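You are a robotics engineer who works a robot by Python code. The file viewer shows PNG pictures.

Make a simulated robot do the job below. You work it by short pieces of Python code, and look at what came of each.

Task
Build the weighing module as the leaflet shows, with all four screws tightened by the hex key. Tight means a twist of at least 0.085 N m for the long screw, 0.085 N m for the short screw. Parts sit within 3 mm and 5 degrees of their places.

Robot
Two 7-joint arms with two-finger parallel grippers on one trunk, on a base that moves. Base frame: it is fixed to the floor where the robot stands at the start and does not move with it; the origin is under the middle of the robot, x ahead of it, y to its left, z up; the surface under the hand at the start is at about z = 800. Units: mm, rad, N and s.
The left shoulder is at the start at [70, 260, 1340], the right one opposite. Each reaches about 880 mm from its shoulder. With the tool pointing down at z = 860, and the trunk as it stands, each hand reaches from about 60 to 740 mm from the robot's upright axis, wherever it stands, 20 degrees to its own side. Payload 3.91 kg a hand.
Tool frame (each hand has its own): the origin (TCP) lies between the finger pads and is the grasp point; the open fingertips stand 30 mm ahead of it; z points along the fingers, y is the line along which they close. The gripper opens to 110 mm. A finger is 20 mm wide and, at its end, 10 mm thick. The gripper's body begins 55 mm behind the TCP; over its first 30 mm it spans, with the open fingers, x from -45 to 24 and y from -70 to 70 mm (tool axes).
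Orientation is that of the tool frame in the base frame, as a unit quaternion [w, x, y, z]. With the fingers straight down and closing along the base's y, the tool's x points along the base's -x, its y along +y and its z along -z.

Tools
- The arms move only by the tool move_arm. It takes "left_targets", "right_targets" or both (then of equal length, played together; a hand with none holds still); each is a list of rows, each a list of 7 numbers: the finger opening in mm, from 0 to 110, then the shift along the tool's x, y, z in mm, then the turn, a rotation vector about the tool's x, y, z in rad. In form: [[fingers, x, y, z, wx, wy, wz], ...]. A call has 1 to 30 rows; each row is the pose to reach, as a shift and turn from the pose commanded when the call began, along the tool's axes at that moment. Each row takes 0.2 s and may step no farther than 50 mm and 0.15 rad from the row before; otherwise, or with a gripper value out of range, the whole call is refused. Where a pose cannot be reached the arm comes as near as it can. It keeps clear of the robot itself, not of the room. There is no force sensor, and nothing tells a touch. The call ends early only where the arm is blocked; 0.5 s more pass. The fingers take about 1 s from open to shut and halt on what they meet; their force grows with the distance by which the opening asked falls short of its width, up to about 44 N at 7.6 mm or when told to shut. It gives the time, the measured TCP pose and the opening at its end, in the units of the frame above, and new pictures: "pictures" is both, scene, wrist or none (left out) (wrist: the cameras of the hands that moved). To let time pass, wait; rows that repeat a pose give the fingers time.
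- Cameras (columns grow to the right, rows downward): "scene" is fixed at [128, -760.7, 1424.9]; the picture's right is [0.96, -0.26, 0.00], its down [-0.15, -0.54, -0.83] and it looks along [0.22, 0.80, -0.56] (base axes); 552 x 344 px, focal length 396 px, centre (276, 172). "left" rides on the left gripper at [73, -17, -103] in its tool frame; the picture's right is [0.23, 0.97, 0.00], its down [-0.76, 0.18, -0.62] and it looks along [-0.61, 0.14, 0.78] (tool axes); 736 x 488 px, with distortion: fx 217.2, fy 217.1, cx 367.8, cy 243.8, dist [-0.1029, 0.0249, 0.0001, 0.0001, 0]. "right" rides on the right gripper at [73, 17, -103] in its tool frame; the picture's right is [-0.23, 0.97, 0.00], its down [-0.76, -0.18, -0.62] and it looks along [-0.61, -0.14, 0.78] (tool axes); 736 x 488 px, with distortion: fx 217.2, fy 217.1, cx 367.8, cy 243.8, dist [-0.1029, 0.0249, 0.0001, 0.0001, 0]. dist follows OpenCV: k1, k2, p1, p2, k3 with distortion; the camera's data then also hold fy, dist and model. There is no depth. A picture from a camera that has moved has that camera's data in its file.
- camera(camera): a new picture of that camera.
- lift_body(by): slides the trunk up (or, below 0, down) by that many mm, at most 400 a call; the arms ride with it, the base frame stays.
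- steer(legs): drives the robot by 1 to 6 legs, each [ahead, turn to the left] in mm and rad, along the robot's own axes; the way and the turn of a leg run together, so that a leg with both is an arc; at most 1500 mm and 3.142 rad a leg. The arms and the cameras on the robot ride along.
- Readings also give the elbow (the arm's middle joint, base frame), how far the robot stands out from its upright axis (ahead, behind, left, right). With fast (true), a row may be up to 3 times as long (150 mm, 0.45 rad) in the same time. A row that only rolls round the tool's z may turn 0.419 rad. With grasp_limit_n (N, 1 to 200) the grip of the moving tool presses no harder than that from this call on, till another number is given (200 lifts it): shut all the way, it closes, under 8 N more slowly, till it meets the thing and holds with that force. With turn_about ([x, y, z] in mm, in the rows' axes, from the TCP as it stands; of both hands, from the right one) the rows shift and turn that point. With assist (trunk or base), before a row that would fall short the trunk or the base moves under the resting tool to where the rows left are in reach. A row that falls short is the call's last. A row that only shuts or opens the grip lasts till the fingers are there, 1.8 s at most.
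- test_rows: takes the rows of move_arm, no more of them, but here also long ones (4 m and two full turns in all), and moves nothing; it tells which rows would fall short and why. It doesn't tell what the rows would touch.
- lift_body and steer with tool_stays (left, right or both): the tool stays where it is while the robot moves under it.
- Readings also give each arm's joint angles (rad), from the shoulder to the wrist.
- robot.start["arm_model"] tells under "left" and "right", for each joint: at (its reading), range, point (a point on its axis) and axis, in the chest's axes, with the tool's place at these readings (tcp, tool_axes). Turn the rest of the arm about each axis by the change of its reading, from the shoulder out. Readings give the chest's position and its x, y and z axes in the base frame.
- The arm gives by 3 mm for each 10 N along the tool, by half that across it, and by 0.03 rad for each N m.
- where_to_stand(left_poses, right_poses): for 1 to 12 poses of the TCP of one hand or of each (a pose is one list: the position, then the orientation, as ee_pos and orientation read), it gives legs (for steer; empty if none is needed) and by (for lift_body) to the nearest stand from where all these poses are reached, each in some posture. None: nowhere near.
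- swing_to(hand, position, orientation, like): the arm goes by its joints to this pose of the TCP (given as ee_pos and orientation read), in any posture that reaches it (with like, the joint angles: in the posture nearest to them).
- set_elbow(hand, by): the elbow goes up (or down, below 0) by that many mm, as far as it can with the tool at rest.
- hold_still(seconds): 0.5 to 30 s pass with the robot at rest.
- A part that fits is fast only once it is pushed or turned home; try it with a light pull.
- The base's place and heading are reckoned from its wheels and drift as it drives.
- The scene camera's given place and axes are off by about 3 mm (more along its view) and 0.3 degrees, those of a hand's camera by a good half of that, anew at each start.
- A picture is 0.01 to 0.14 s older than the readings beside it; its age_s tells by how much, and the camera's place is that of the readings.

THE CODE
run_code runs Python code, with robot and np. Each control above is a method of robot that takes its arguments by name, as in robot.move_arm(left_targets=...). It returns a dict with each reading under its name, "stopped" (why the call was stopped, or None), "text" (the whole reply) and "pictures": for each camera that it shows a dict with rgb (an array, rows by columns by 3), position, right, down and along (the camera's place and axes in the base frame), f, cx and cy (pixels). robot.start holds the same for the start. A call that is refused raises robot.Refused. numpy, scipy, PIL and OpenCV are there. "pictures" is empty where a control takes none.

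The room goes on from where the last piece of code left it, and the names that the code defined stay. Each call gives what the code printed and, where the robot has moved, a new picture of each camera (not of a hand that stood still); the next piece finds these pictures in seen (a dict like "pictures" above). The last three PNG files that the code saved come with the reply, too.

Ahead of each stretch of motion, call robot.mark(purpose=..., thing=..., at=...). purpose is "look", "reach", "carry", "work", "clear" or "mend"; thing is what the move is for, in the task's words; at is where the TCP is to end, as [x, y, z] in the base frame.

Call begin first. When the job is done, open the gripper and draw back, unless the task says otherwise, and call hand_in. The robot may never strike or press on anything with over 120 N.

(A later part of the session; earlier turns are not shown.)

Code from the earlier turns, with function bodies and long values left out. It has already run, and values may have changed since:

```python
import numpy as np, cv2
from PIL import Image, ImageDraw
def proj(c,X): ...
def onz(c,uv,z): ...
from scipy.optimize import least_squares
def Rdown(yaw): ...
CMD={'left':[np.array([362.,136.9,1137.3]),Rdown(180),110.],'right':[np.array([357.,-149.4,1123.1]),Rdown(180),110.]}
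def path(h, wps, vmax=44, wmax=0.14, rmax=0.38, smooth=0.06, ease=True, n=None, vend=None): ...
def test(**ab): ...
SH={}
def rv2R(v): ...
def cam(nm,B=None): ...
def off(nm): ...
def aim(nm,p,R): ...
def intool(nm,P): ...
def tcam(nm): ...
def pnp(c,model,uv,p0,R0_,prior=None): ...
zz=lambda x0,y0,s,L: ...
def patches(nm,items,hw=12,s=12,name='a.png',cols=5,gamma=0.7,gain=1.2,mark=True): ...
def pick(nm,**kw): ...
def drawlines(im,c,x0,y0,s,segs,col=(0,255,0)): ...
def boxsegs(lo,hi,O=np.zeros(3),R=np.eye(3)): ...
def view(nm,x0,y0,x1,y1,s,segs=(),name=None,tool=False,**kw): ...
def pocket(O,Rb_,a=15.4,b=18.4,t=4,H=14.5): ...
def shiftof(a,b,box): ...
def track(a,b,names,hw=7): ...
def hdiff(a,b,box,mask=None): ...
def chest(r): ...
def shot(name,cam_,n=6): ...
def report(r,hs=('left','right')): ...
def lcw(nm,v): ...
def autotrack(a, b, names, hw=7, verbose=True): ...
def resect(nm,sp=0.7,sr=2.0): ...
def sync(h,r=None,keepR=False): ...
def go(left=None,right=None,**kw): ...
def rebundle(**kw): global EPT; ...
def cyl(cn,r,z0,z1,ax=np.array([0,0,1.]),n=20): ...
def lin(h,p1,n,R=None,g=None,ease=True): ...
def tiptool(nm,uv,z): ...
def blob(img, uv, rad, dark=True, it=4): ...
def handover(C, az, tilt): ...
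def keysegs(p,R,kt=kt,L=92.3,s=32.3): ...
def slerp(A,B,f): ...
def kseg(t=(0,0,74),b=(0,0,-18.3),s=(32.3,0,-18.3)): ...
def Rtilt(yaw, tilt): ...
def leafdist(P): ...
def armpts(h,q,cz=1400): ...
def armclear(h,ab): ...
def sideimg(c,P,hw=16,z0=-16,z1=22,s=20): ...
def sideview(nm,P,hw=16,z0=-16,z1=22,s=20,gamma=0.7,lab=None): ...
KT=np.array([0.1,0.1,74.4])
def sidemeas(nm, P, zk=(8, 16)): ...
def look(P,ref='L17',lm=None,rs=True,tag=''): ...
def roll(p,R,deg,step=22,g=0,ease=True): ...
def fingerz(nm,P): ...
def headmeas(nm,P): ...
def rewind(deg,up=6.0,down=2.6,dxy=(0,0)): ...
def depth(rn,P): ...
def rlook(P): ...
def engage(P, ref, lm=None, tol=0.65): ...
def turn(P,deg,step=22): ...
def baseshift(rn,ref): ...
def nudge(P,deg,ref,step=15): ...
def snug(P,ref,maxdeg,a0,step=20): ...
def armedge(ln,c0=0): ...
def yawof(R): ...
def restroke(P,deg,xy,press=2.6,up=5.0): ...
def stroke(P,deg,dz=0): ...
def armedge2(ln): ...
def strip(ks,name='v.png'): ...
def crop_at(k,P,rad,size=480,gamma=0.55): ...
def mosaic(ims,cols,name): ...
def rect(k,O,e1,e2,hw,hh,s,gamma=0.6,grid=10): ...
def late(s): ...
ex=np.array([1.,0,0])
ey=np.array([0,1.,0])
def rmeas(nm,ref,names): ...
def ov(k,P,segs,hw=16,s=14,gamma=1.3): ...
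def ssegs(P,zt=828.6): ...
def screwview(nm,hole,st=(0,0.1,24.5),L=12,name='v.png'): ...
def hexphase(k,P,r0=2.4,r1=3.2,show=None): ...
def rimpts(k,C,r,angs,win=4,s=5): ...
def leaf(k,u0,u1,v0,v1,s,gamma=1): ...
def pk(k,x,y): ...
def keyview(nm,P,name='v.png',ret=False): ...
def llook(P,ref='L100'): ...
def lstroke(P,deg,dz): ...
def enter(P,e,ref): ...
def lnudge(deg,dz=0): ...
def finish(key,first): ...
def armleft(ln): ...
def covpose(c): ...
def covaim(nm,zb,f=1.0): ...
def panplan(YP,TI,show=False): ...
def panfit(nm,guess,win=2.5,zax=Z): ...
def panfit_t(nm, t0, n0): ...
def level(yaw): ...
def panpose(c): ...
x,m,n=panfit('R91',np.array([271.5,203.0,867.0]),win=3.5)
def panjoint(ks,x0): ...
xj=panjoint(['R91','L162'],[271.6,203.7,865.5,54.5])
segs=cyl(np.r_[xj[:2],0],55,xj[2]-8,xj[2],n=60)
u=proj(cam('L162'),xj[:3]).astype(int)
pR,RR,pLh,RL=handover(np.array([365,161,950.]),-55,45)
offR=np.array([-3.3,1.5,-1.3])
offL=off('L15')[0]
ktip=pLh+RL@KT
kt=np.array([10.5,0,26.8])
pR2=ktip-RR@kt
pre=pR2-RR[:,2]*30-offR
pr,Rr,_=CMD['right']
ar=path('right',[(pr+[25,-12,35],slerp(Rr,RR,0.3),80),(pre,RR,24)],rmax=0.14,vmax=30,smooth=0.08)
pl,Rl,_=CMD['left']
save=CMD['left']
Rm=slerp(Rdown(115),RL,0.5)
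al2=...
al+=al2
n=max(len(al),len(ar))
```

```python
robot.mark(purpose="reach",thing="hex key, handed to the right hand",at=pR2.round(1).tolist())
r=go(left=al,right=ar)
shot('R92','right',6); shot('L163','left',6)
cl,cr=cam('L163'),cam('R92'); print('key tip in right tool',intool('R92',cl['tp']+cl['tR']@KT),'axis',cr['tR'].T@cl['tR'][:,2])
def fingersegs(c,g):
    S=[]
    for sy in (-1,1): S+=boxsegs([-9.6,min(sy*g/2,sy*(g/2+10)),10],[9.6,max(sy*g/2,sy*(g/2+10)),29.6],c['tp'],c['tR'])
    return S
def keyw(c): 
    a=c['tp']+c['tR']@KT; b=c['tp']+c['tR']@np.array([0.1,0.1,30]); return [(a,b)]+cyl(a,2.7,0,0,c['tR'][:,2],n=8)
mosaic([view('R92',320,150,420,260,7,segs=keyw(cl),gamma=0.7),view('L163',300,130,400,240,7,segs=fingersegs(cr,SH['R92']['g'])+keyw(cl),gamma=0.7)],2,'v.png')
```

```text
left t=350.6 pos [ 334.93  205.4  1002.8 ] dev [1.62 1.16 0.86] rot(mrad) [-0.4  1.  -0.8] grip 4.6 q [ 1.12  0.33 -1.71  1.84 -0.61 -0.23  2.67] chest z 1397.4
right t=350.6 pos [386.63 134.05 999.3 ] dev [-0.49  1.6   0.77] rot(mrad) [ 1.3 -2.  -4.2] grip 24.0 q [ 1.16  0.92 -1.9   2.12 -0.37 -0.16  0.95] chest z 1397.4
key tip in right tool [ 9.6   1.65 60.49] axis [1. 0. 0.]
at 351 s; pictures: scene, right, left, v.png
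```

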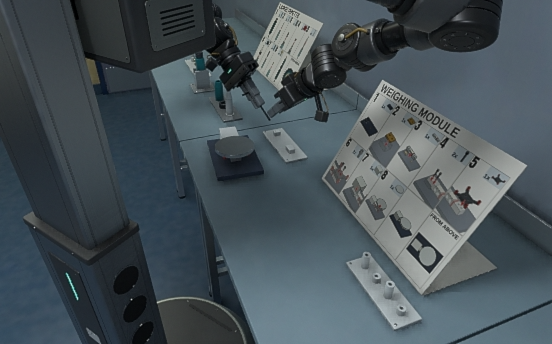

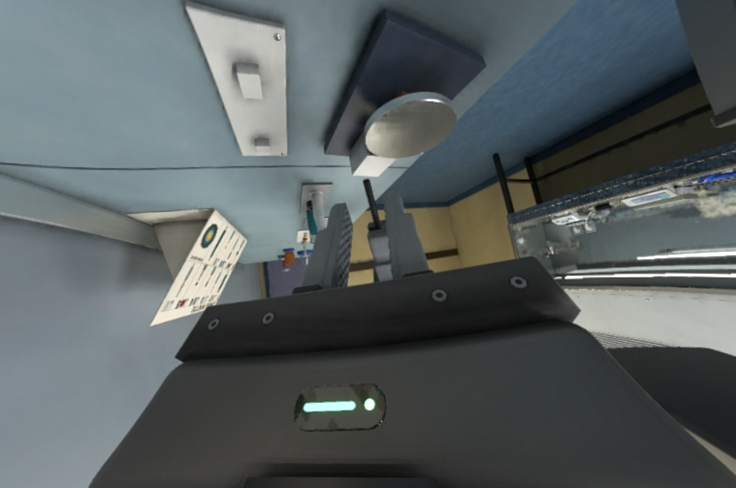

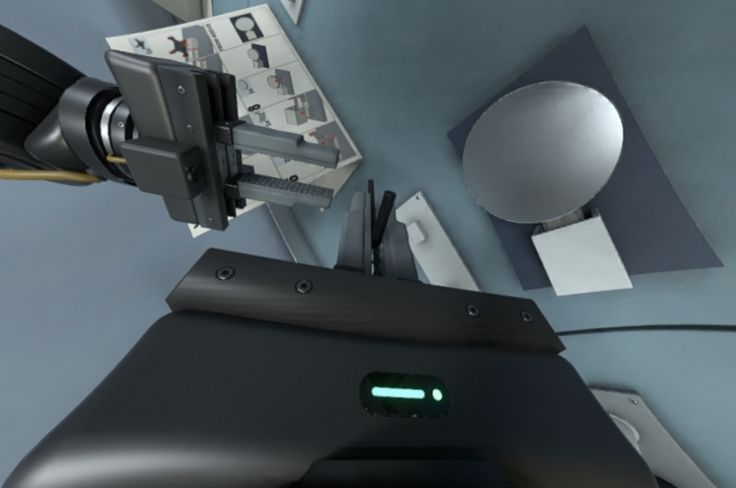

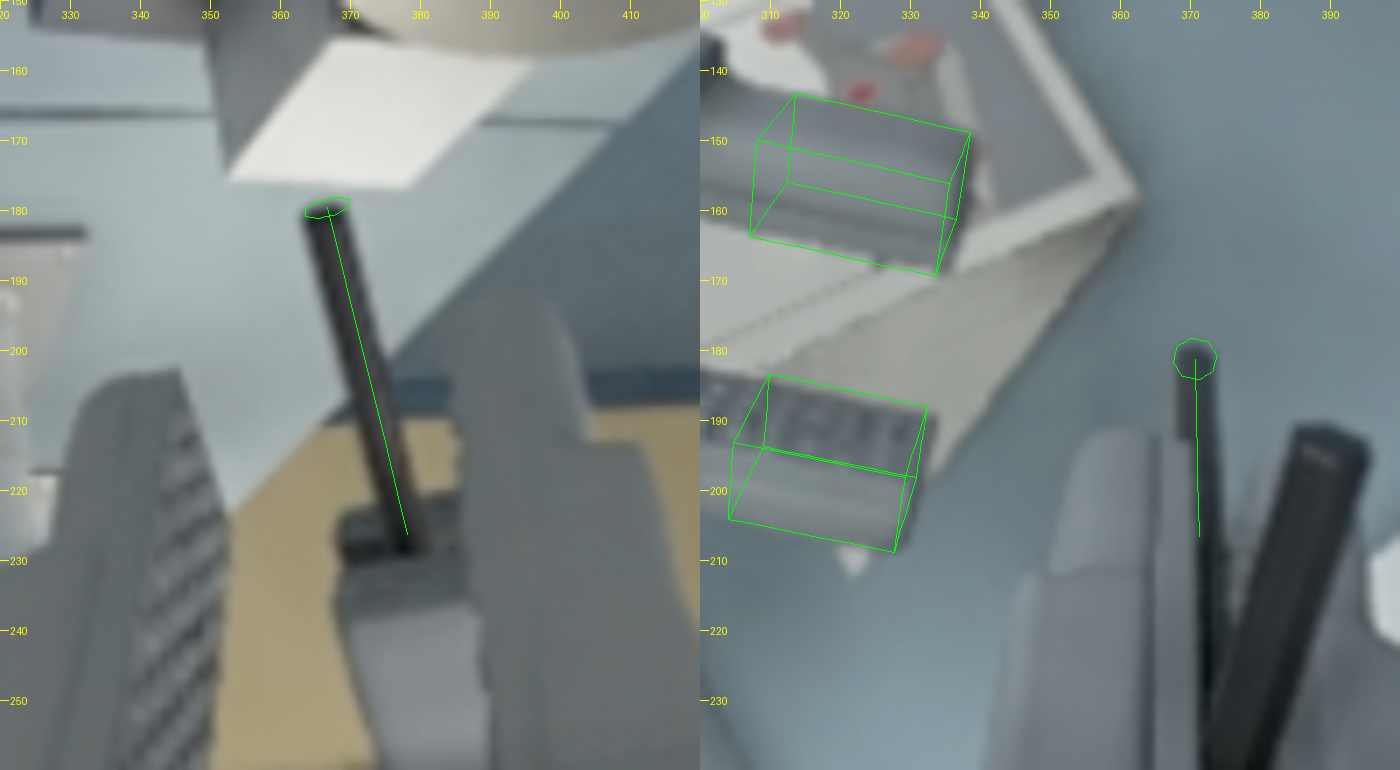

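```python
p,R,g=CMD['right']; d=R@np.array([-1.0,1.4,32.6])
r=go(right=[[p+d*f,R,g_] for f,g_ in ((0.25,22),(0.6,19),(0.87,16),(1.0,16))])
shot('R93','right',6); shot('L164','left',6)
cl,cr=cam('L164'),cam('R93'); print('key tip in right tool',intool('R93',cl['tp']+cl['tR']@KT))
mosaic([view('R93',335,175,405,250,10,segs=keyw(cl),gamma=0.7),view('L164',325,145,395,220,10,segs=fingersegs(cr,SH['R93']['g'])+keyw(cl),gamma=0.7)],2,'v.png')
```

```text
right t=351.7 pos [370.98 153.29 976.8 ] dev [-1.36  2.18  0.61] rot(mrad) [ 1.3 -2.  -4.2] grip 16.0 q [ 1.1   0.84 -1.89  2.06 -0.34 -0.2   0.93] chest z 1397.4
key tip in right tool [10.27 -0.81 27.88]
at 352 s; pictures: scene, right, v.png
```

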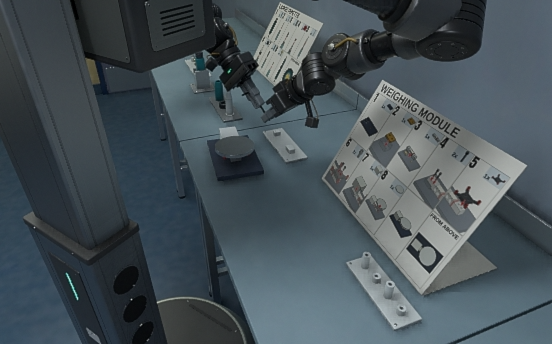

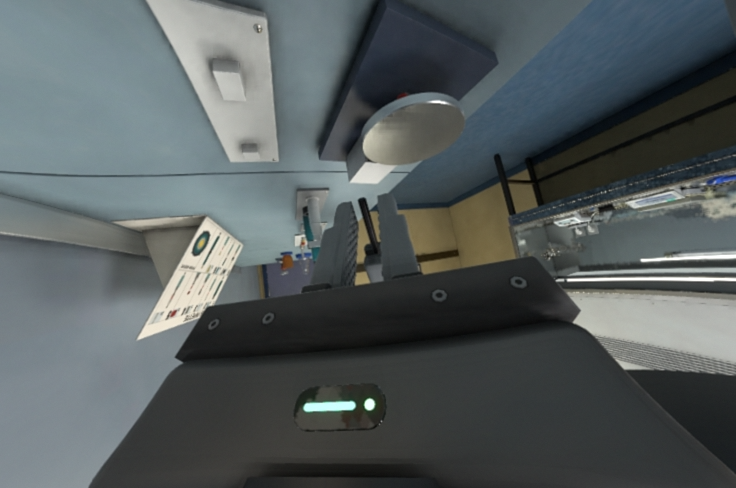

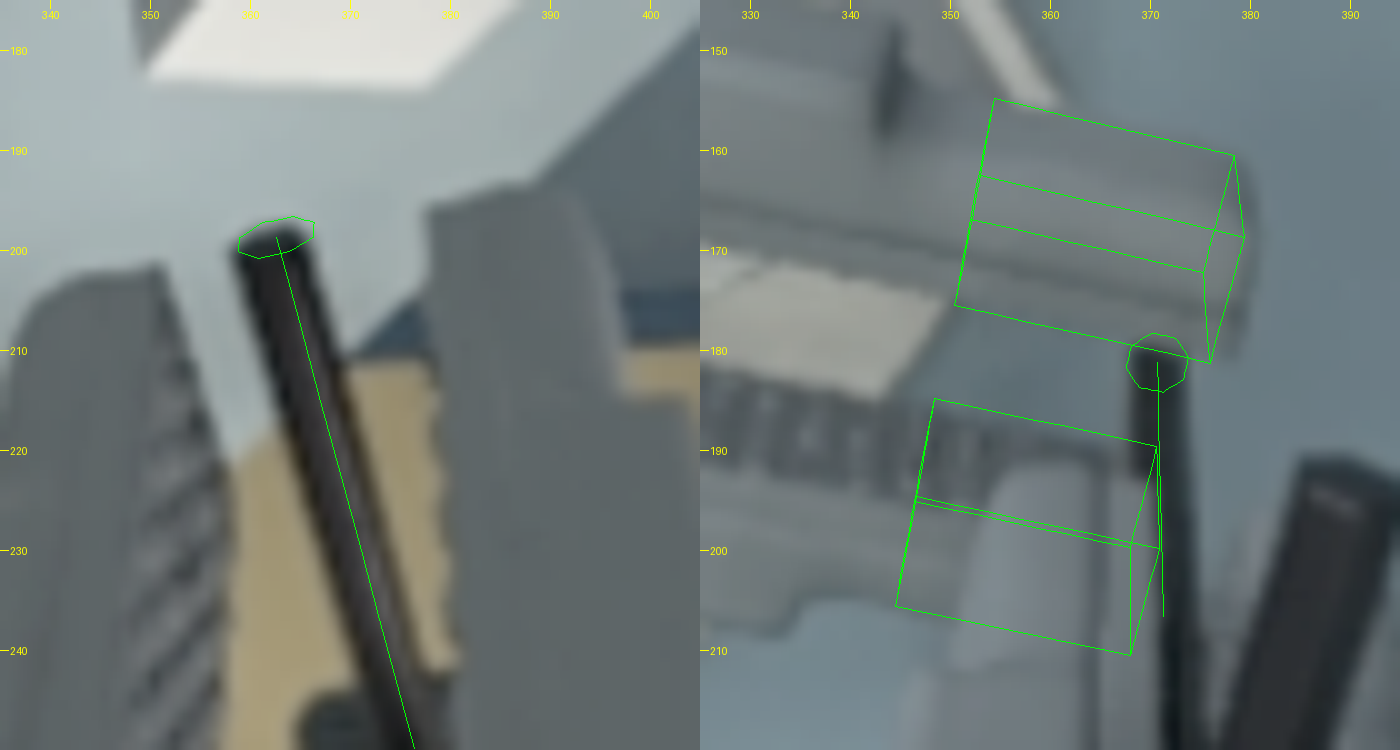

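```python
p,R,g=CMD['right']; p1=p+R@np.array([0,-0.6,0])
r=go(right=[[p1,R,0]],grasp_limit_n=35)
assert 3.8<r['right_gripper_width']<5.6
robot.mark(purpose="clear",thing="hex key, left hand lets go",at=(CMD['left'][0]-RL[:,2]*70).round(1).tolist())
p,R,g=CMD['left']
r=go(left=[[p,R,30]]+[[p-R[:,2]*d_,R,30] for d_ in (10,32,56,70)])
shot('R94','right',4); shot('L165','left',6)
cl,cr=cam('L165'),cam('R94')
def keyfull(c,kt=(10,0,26.6)):
    a=c['tp']+c['tR']@np.array(kt); b=a-c['tR'][:,0]*92.4; return [(a,b),(b,b+c['tR'][:,1]*30)]
view('L165',280,110,460,250,5,segs=keyfull(cr),gamma=0.7,name='v.png')
```

```text
right t=352.7 pos [370.48 153.2  976.2 ] dev [-2.35  1.74  0.01] rot(mrad) [-1.4 -6.5  0.8] grip 4.3 q [ 1.1   0.84 -1.89  2.06 -0.34 -0.19  0.93] chest z 1397.4
left t=354.7 pos [ 305.85  245.78 1053.3 ] dev [0.92 1.   1.86] rot(mrad) [-1.   2.7 -1.6] grip 30.6 q [ 1.21  0.46 -1.68  2.   -0.67 -0.18  2.75] chest z 1400.1
at 355 s; pictures: scene, right, left, v.png
```

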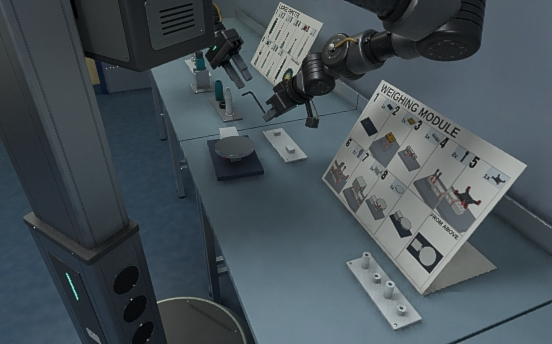

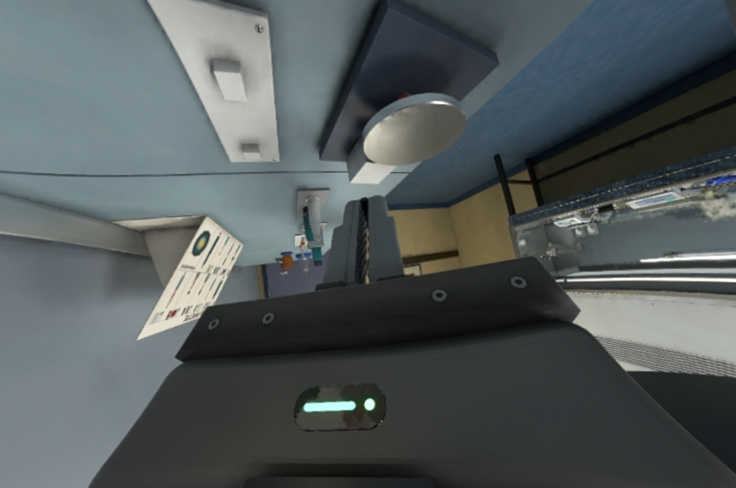

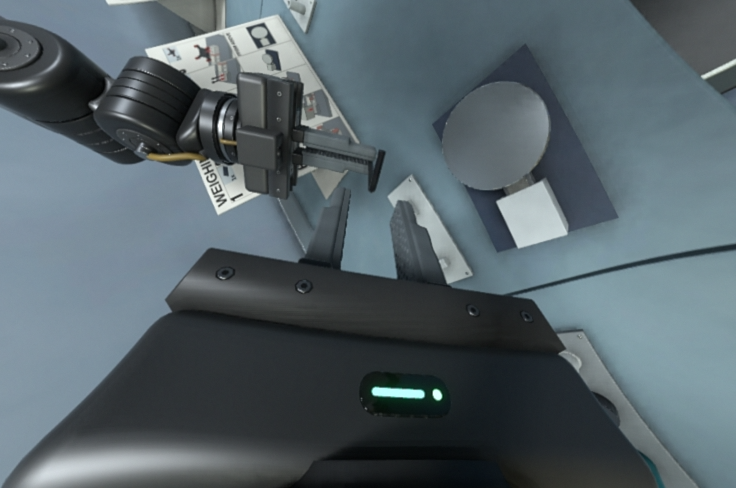

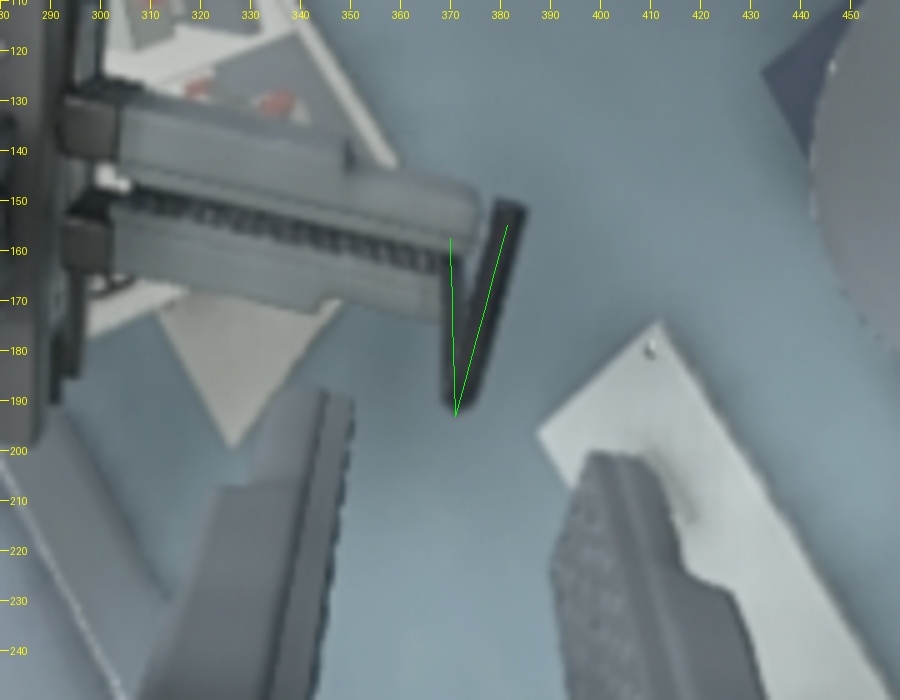

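```python
Rk=Rdown(65.5); PK=np.r_[np.array([270.3,-109.5])-10*np.array([0.414,0.910]),830.9]; offK=np.array([-1.6,1.5,0.0])
robot.mark(purpose="carry",thing="hex key",at=PK.round(1).tolist())
pr,Rr,_=CMD['right']
Rm=slerp(Rr,Rk,0.5)
ar=path('right',[((350,20,935),Rm,0),(PK-offK+[12,18,50],slerp(Rm,Rk,0.9),0),(PK-offK+[0,0,24],Rk,0),(PK-offK+[0,0,8],Rk,0)],rmax=0.14,vmax=26,smooth=0.05)
pl,Rl,_=CMD['left']
al=path('left',[(pl-Rl[:,2]*60+[-20,10,-20],slerp(Rl,Rdown(170),0.2),45),((170,400,1090),Rdown(170),70)],rmax=0.14,vmax=30)
n=max(len(al),len(ar)); print(len(al),len(ar),[round(yawof(a[1])) for a in ar]); print(test(left=al+[al[-1]]*(n-len(al)),right=ar+[ar[-1]]*(n-len(ar)))['text'][:500],armclear('right',ar))
print(np.round([np.r_[a[0],a[0]+a[1]@np.array([-82,30,26.6])] for a in ar[::2]]))
```

```text
11 19 [-50, -41, -32, -24, -16, -8, -1, 6, 13, 20, 27, 33, 40, 47, 53, 60, 64, 66, 66]
every row is in reach (174, array([ 0.58,  0.82, -1.97,  2.18, -0.7 , -1.16, -1.06]), array([ 501., -250., 1160.]), array([ 338., -114., 1060.]))
[[ 371.  143.  974.  299.  185. 1011.]
 [ 366.  111.  964.  282.  133.  992.]
 [ 360.   79.  953.  271.   79.  972.]
 [ 355.   46.  943.  266.   25.  951.]
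 [ 345.   14.  932.  264.  -28.  930.]
 [ 327.  -19.  918.  260.  -80.  906.]
 [ 308.  -53.  903.  259. -127.  884.]
 [ 289.  -86.  887.  261. -170.  863.]
 [ 272. -113.  859.  263. -200.  833.]
 [ 268. -120.  839.  261. -207.  812.]]
at 355 s; pictures: scene
```

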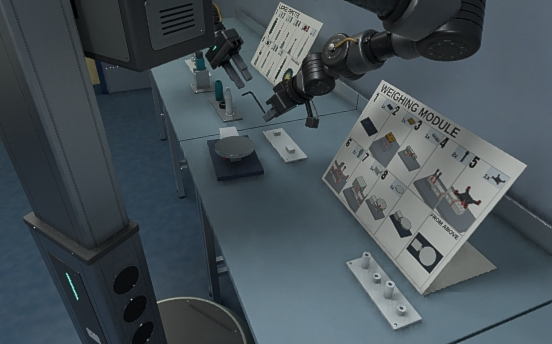

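```python
r=go(left=al,right=ar)
shot('R95','right',4); shot('S42','scene',6); shot('L166','left',6)
c=cam('R95'); print(c['tp'],c['tp']+c['tR']@np.array([10,0,26.6]),c['tp']+c['tR']@np.array([-82,30,26.6]))
Kc=np.array([252,-158,803.])
mosaic([crop_at('S0',Kc,90,size=540,gamma=0.8),crop_at('S42',Kc,90,size=540,gamma=0.8)],2,'v.png')
```

```text
left t=359.0 pos [ 169.5   400.78 1092.1 ] dev [-0.5   0.78  2.1 ] rot(mrad) [-1.8  2.2 -2.6] grip 70.6 q [ 1.72  0.47 -1.96  2.27 -1.24 -0.1   2.43] chest z 1398.1
right t=359.0 pos [ 264.89 -117.6   836.5 ] dev [-2.87  2.5  -2.4 ] rot(mrad) [-2.8  0.6 -1.1] grip 4.2 q [ 0.69  0.76 -2.16  2.18 -0.63 -1.15 -0.98] chest z 1398.1
[ 265.27 -118.32  837.06] [ 269.43 -109.27  810.44] [ 258.4  -205.41  810.62]
at 359 s; pictures: scene, right, left, v.png
```

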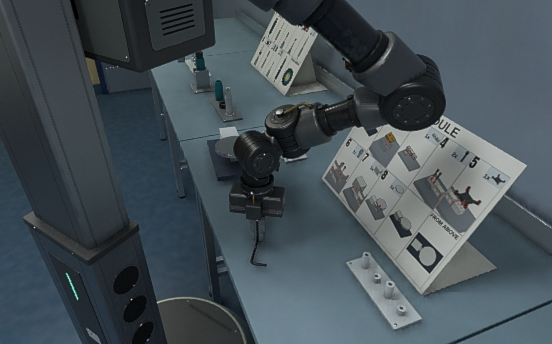

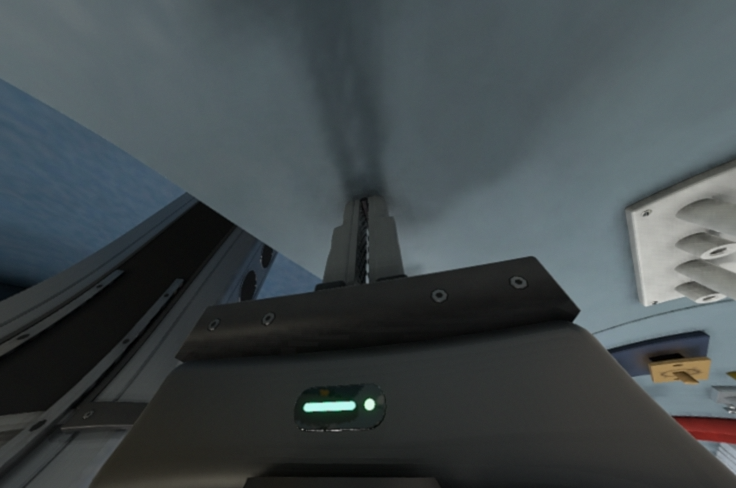

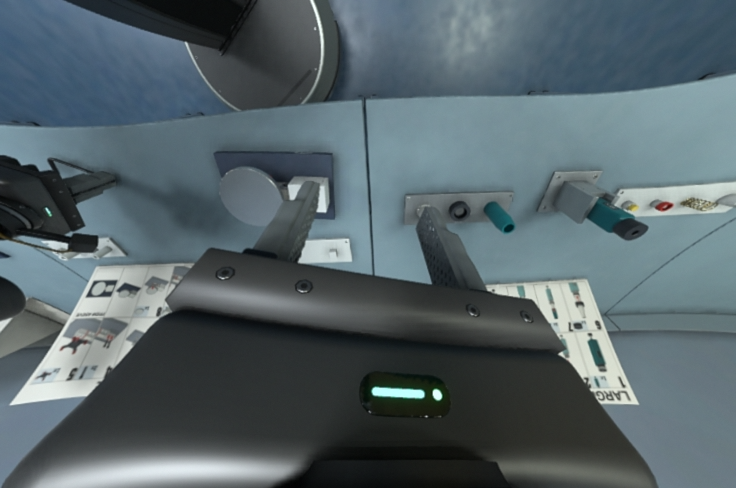

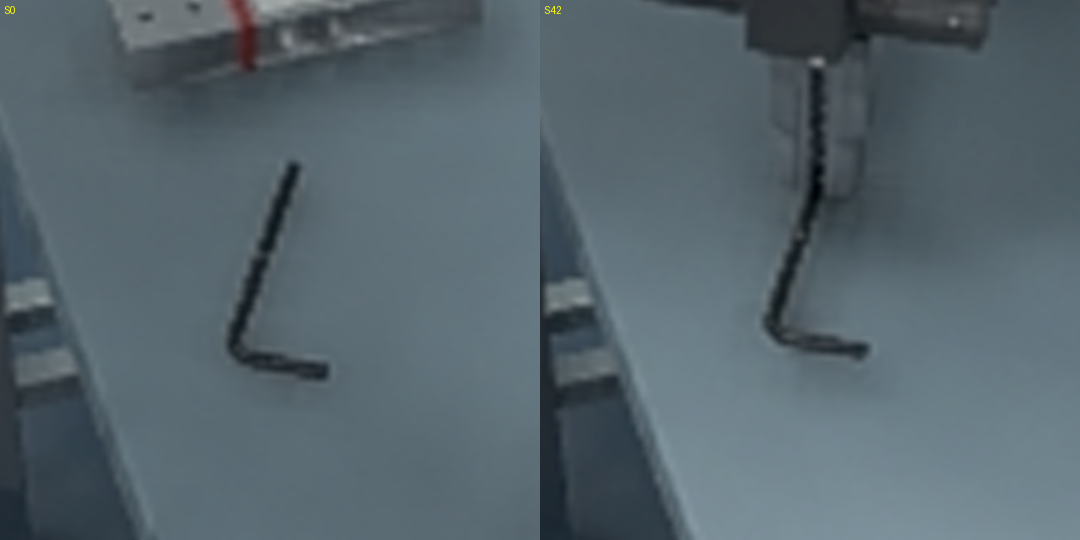

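```python
p,R,g=CMD['right']; p1=p+[0.6,-0.2,-7.2]
r=go(right=[[p+(p1-p)*f,R,0] for f in (0.55,0.88,1.0)])
pe=np.array([340,-150,1000.])
robot.mark(purpose="clear",thing="hex key",at=pe.tolist())
r=go(right=[[p1,R,30]],quiet=True)
ab=path('right',[(p1+[0,0,45],R,40),(pe,R,70)],vmax=36,rmax=0.14,smooth=0.1)
print(armclear('right',ab))
r=go(right=ab)
shot('S43','scene',8); shot('L167','left',6); shot('R96','right',6)
mosaic([crop_at('S0',Kc,90,size=520,gamma=0.8),crop_at('S43',Kc,90,size=520,gamma=0.8),crop_at('S43',np.array([272,235,840.]),125,size=520,gamma=0.8),crop_at('L167',np.array([272,235,840.]),125,size=520,gamma=0.8),crop_at('R96',np.array([272,235,840.]),125,size=520,gamma=0.8),crop_at('R93',np.array([272,235,840.]),125,size=520,gamma=0.7)],3,'v.png')
mosaic([Image.fromarray(SH[k]['rgb']).resize((828,516)) for k in ('S0','S43')],2,'r.png')
```

```text
right t=359.7 pos [ 263.99 -118.89  829.5 ] dev [-4.37  1.41 -2.2 ] rot(mrad) [-1.1  1.7 -2.8] grip 4.2 q [ 0.68  0.76 -2.16  2.16 -0.58 -1.14 -1.03] chest z 1398.1
(173, array([ 1.29,  0.88, -2.42,  2.51, -1.19, -1.04, -0.29]), array([ 588., -200., 1306.]), array([ 413.,  -90., 1197.]))
Traceback (most recent call last):
  File "code211", line 8, in <module>
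    r=go(right=ab)
  File "code48", line 11, in go
    if 'every row is in reach' not in t: raise RuntimeError(t)
                                         ^^^^^^^^^^^^^^^^^^^^^
RuntimeError: right hand would fall short: row 4, 5, 6, 7 (row 4: joint 3, 4 at its end (1 is at the shoulder); short by 11.0 mm and 0.0 rad; the last pose is in reach with the trunk moved by -500.0 mm; with assist the robot looks for a place from which the rows are in reach)
at 361 s; pictures: scene, right
```

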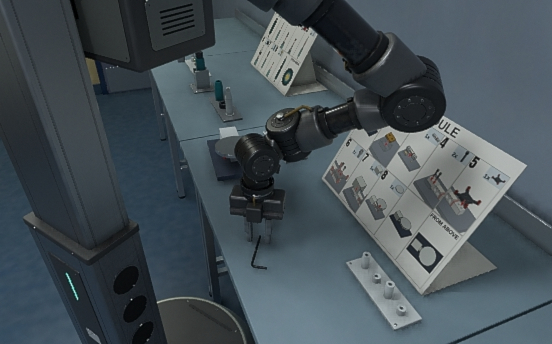

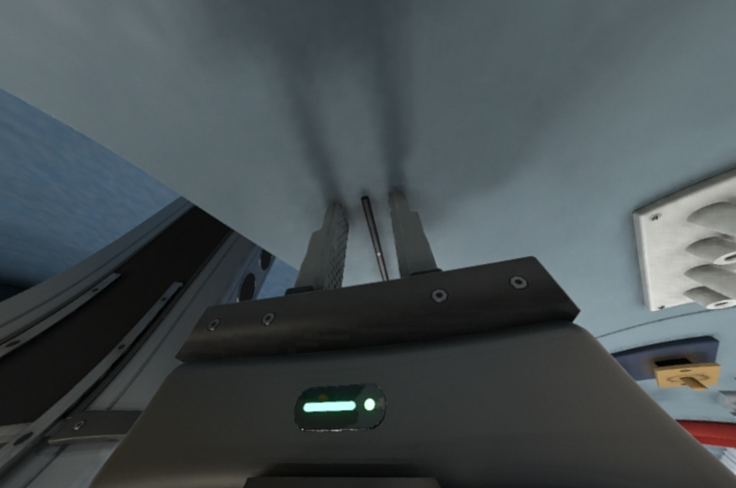

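```python
for pe in ([385,-50,950.],[385,-50,930.],[370,-60,915.]):
    pe=np.array(pe); ab=path('right',[(p1+[3,2,40],R,40),(pe,R,70)],vmax=36,rmax=0.14,smooth=0.1)
    t=test(right=ab)['text']; print(pe,t[:100],armclear('right',ab)[0])
    if 'every row is in reach' in t: break
robot.mark(purpose="clear",thing="hex key",at=pe.tolist())
r=go(right=ab)
shot('S43','scene',8); shot('L167','left',6); shot('R96','right',6)
mosaic([crop_at('S0',Kc,90,size=520,gamma=0.8),crop_at('S43',Kc,90,size=520,gamma=0.8),crop_at('S43',np.array([272,235,840.]),125,size=520,gamma=0.8),crop_at('L167',np.array([272,235,840.]),125,size=520,gamma=0.8),crop_at('L163',np.array([272,235,840.]),125,size=520,gamma=0.8),crop_at('R93',np.array([272,235,840.]),125,size=520,gamma=0.7)],3,'v.png')
mosaic([Image.fromarray(SH[k]['rgb']).resize((828,516)) for k in ('S0','S43')],2,'r.png')
```

```text
[385. -50. 950.] every row is in reach 173
right t=363.0 pos [382.09 -49.14 948.2 ] dev [-2.91  0.86 -1.8 ] rot(mrad) [-1.1  1.7 -1.1] grip 70.1 q [ 1.21  0.78 -2.1   2.39 -1.17 -0.73 -0.47] chest z 1399.5
at 363 s; pictures: scene, right, v.png, r.png
```

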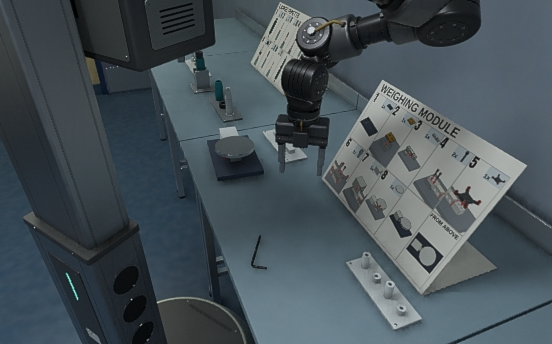

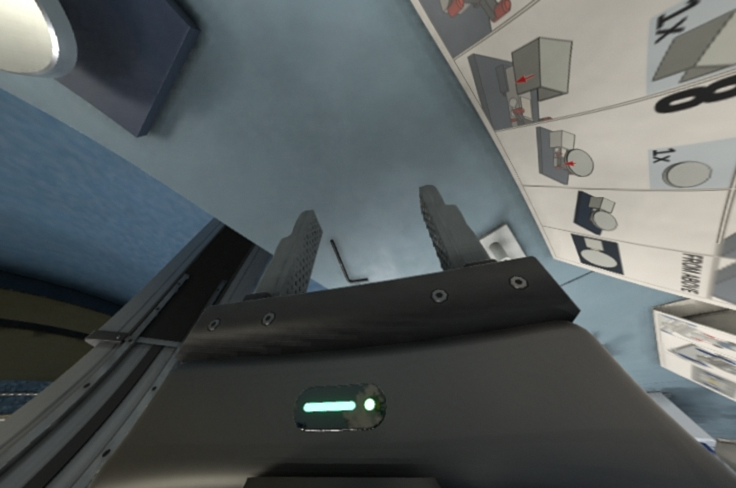

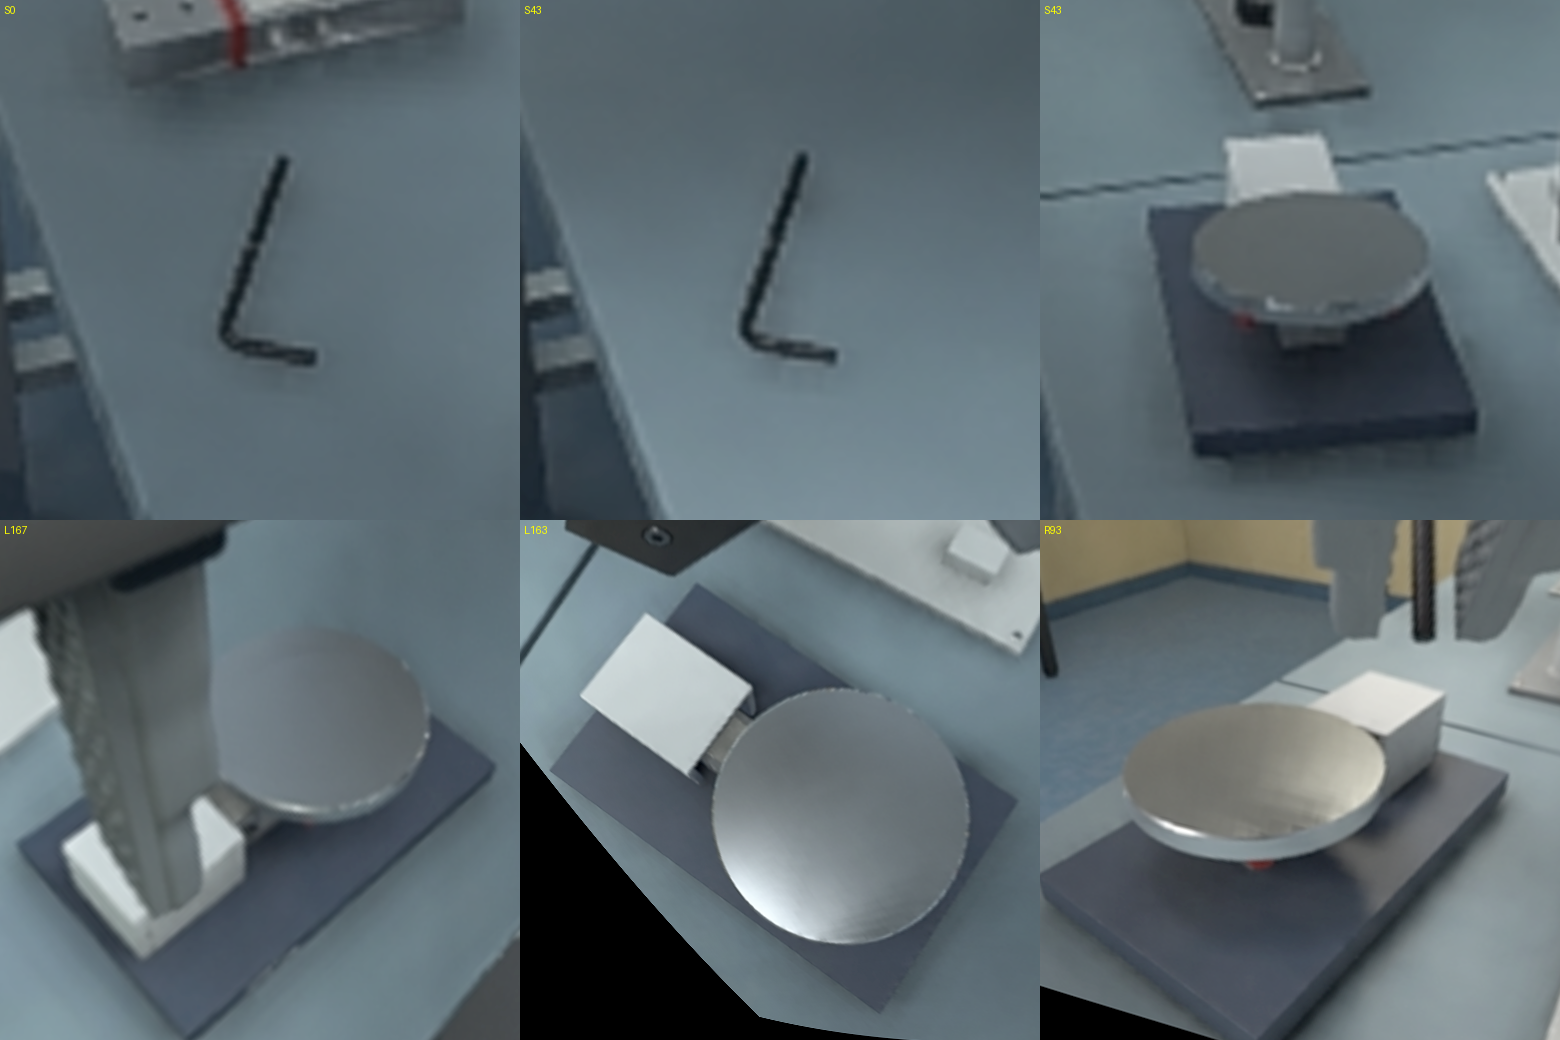

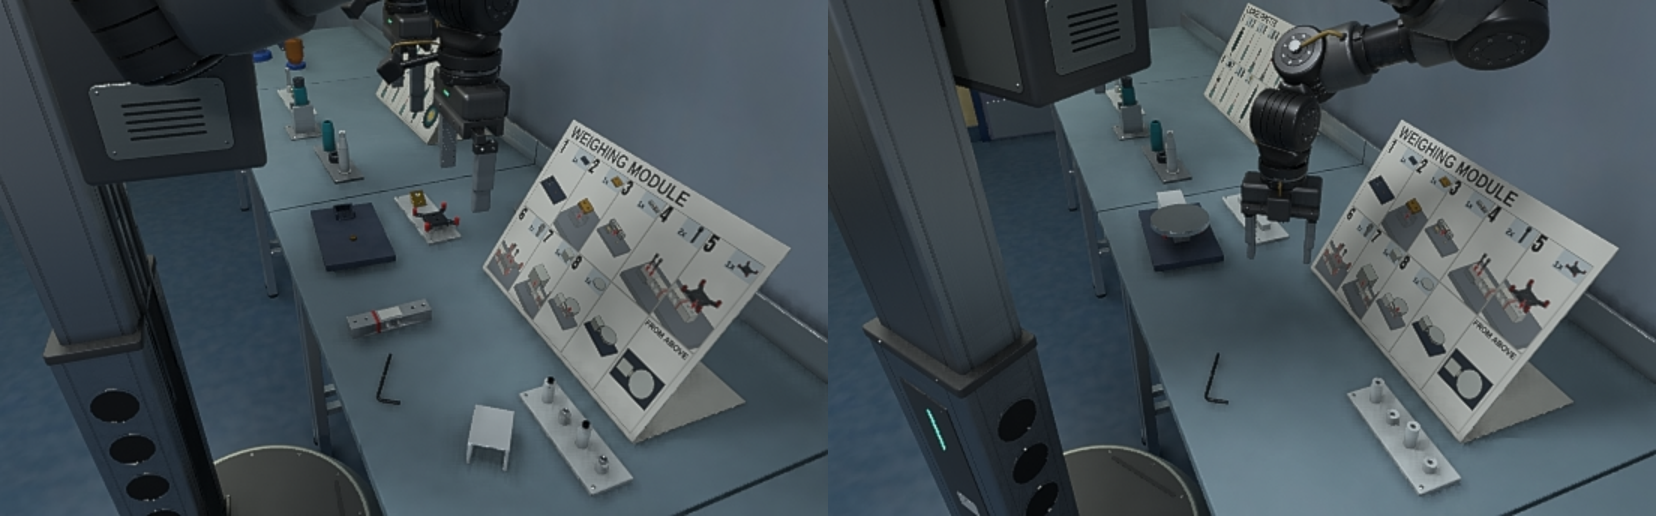

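```python
autotrack('L100','L163',['base_nr','base_nl','base_fl','base_fr']); resect('L163')
xj=panjoint(['R91','L162','L163'],xj)
c=cam('L163'); 
mosaic([rect('L163',np.array([271.45,203.7,866.0]),ex,ey,65,65,5,gamma=0.8,grid=5),rect('L163',np.array([271.9,299.5,857.8]),ex,ey,40,40,8,gamma=0.8,grid=5)],2,'v.png')
```

```text
base_nr [-0.6  1.4] 0.976; base_fl [-1.1  0.3] 0.976; base_fr [-0.8  1.4] 0.97; 
L163 n 3 rms 0.43 d [-0.56 -0.29 -0.34 -0.07  0.68  1.87] off [0.73 1.72 0.45] [-1.7  3.2  2.4]
[272.15 203.64 865.6   54.86] 0.29 [51, 51, 51]
at 363 s; pictures: v.png
```

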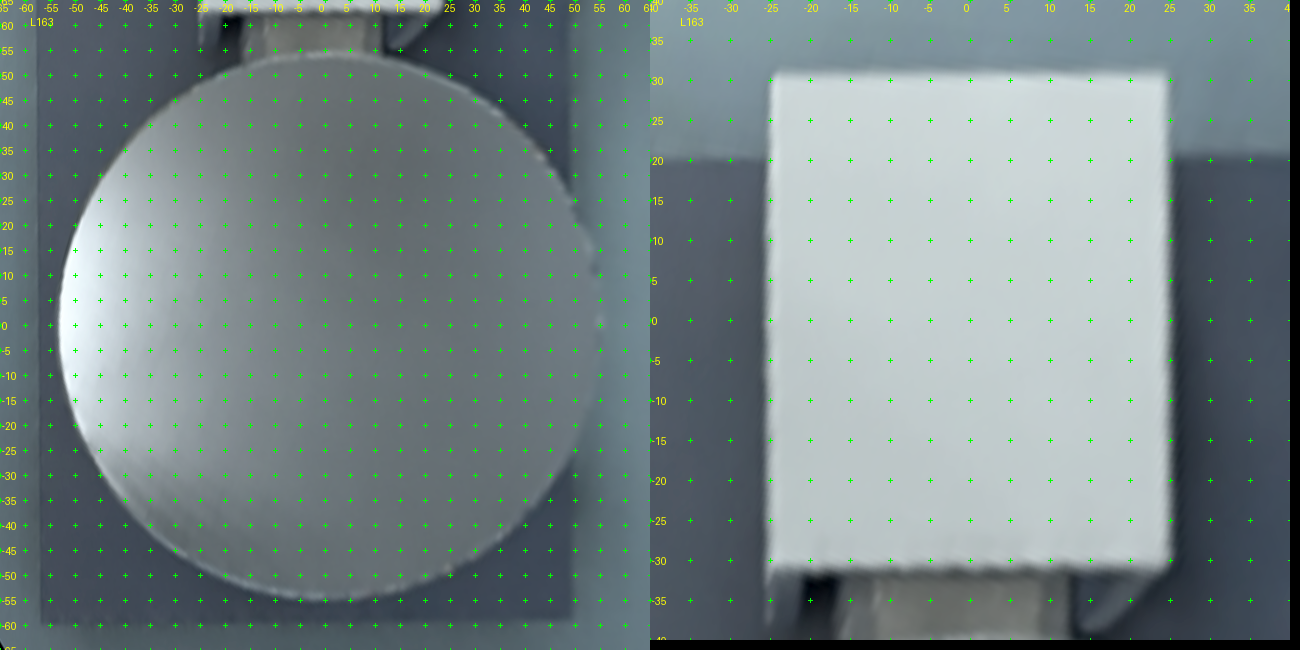

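Request:
hand_in()

```text
Handed in.
```

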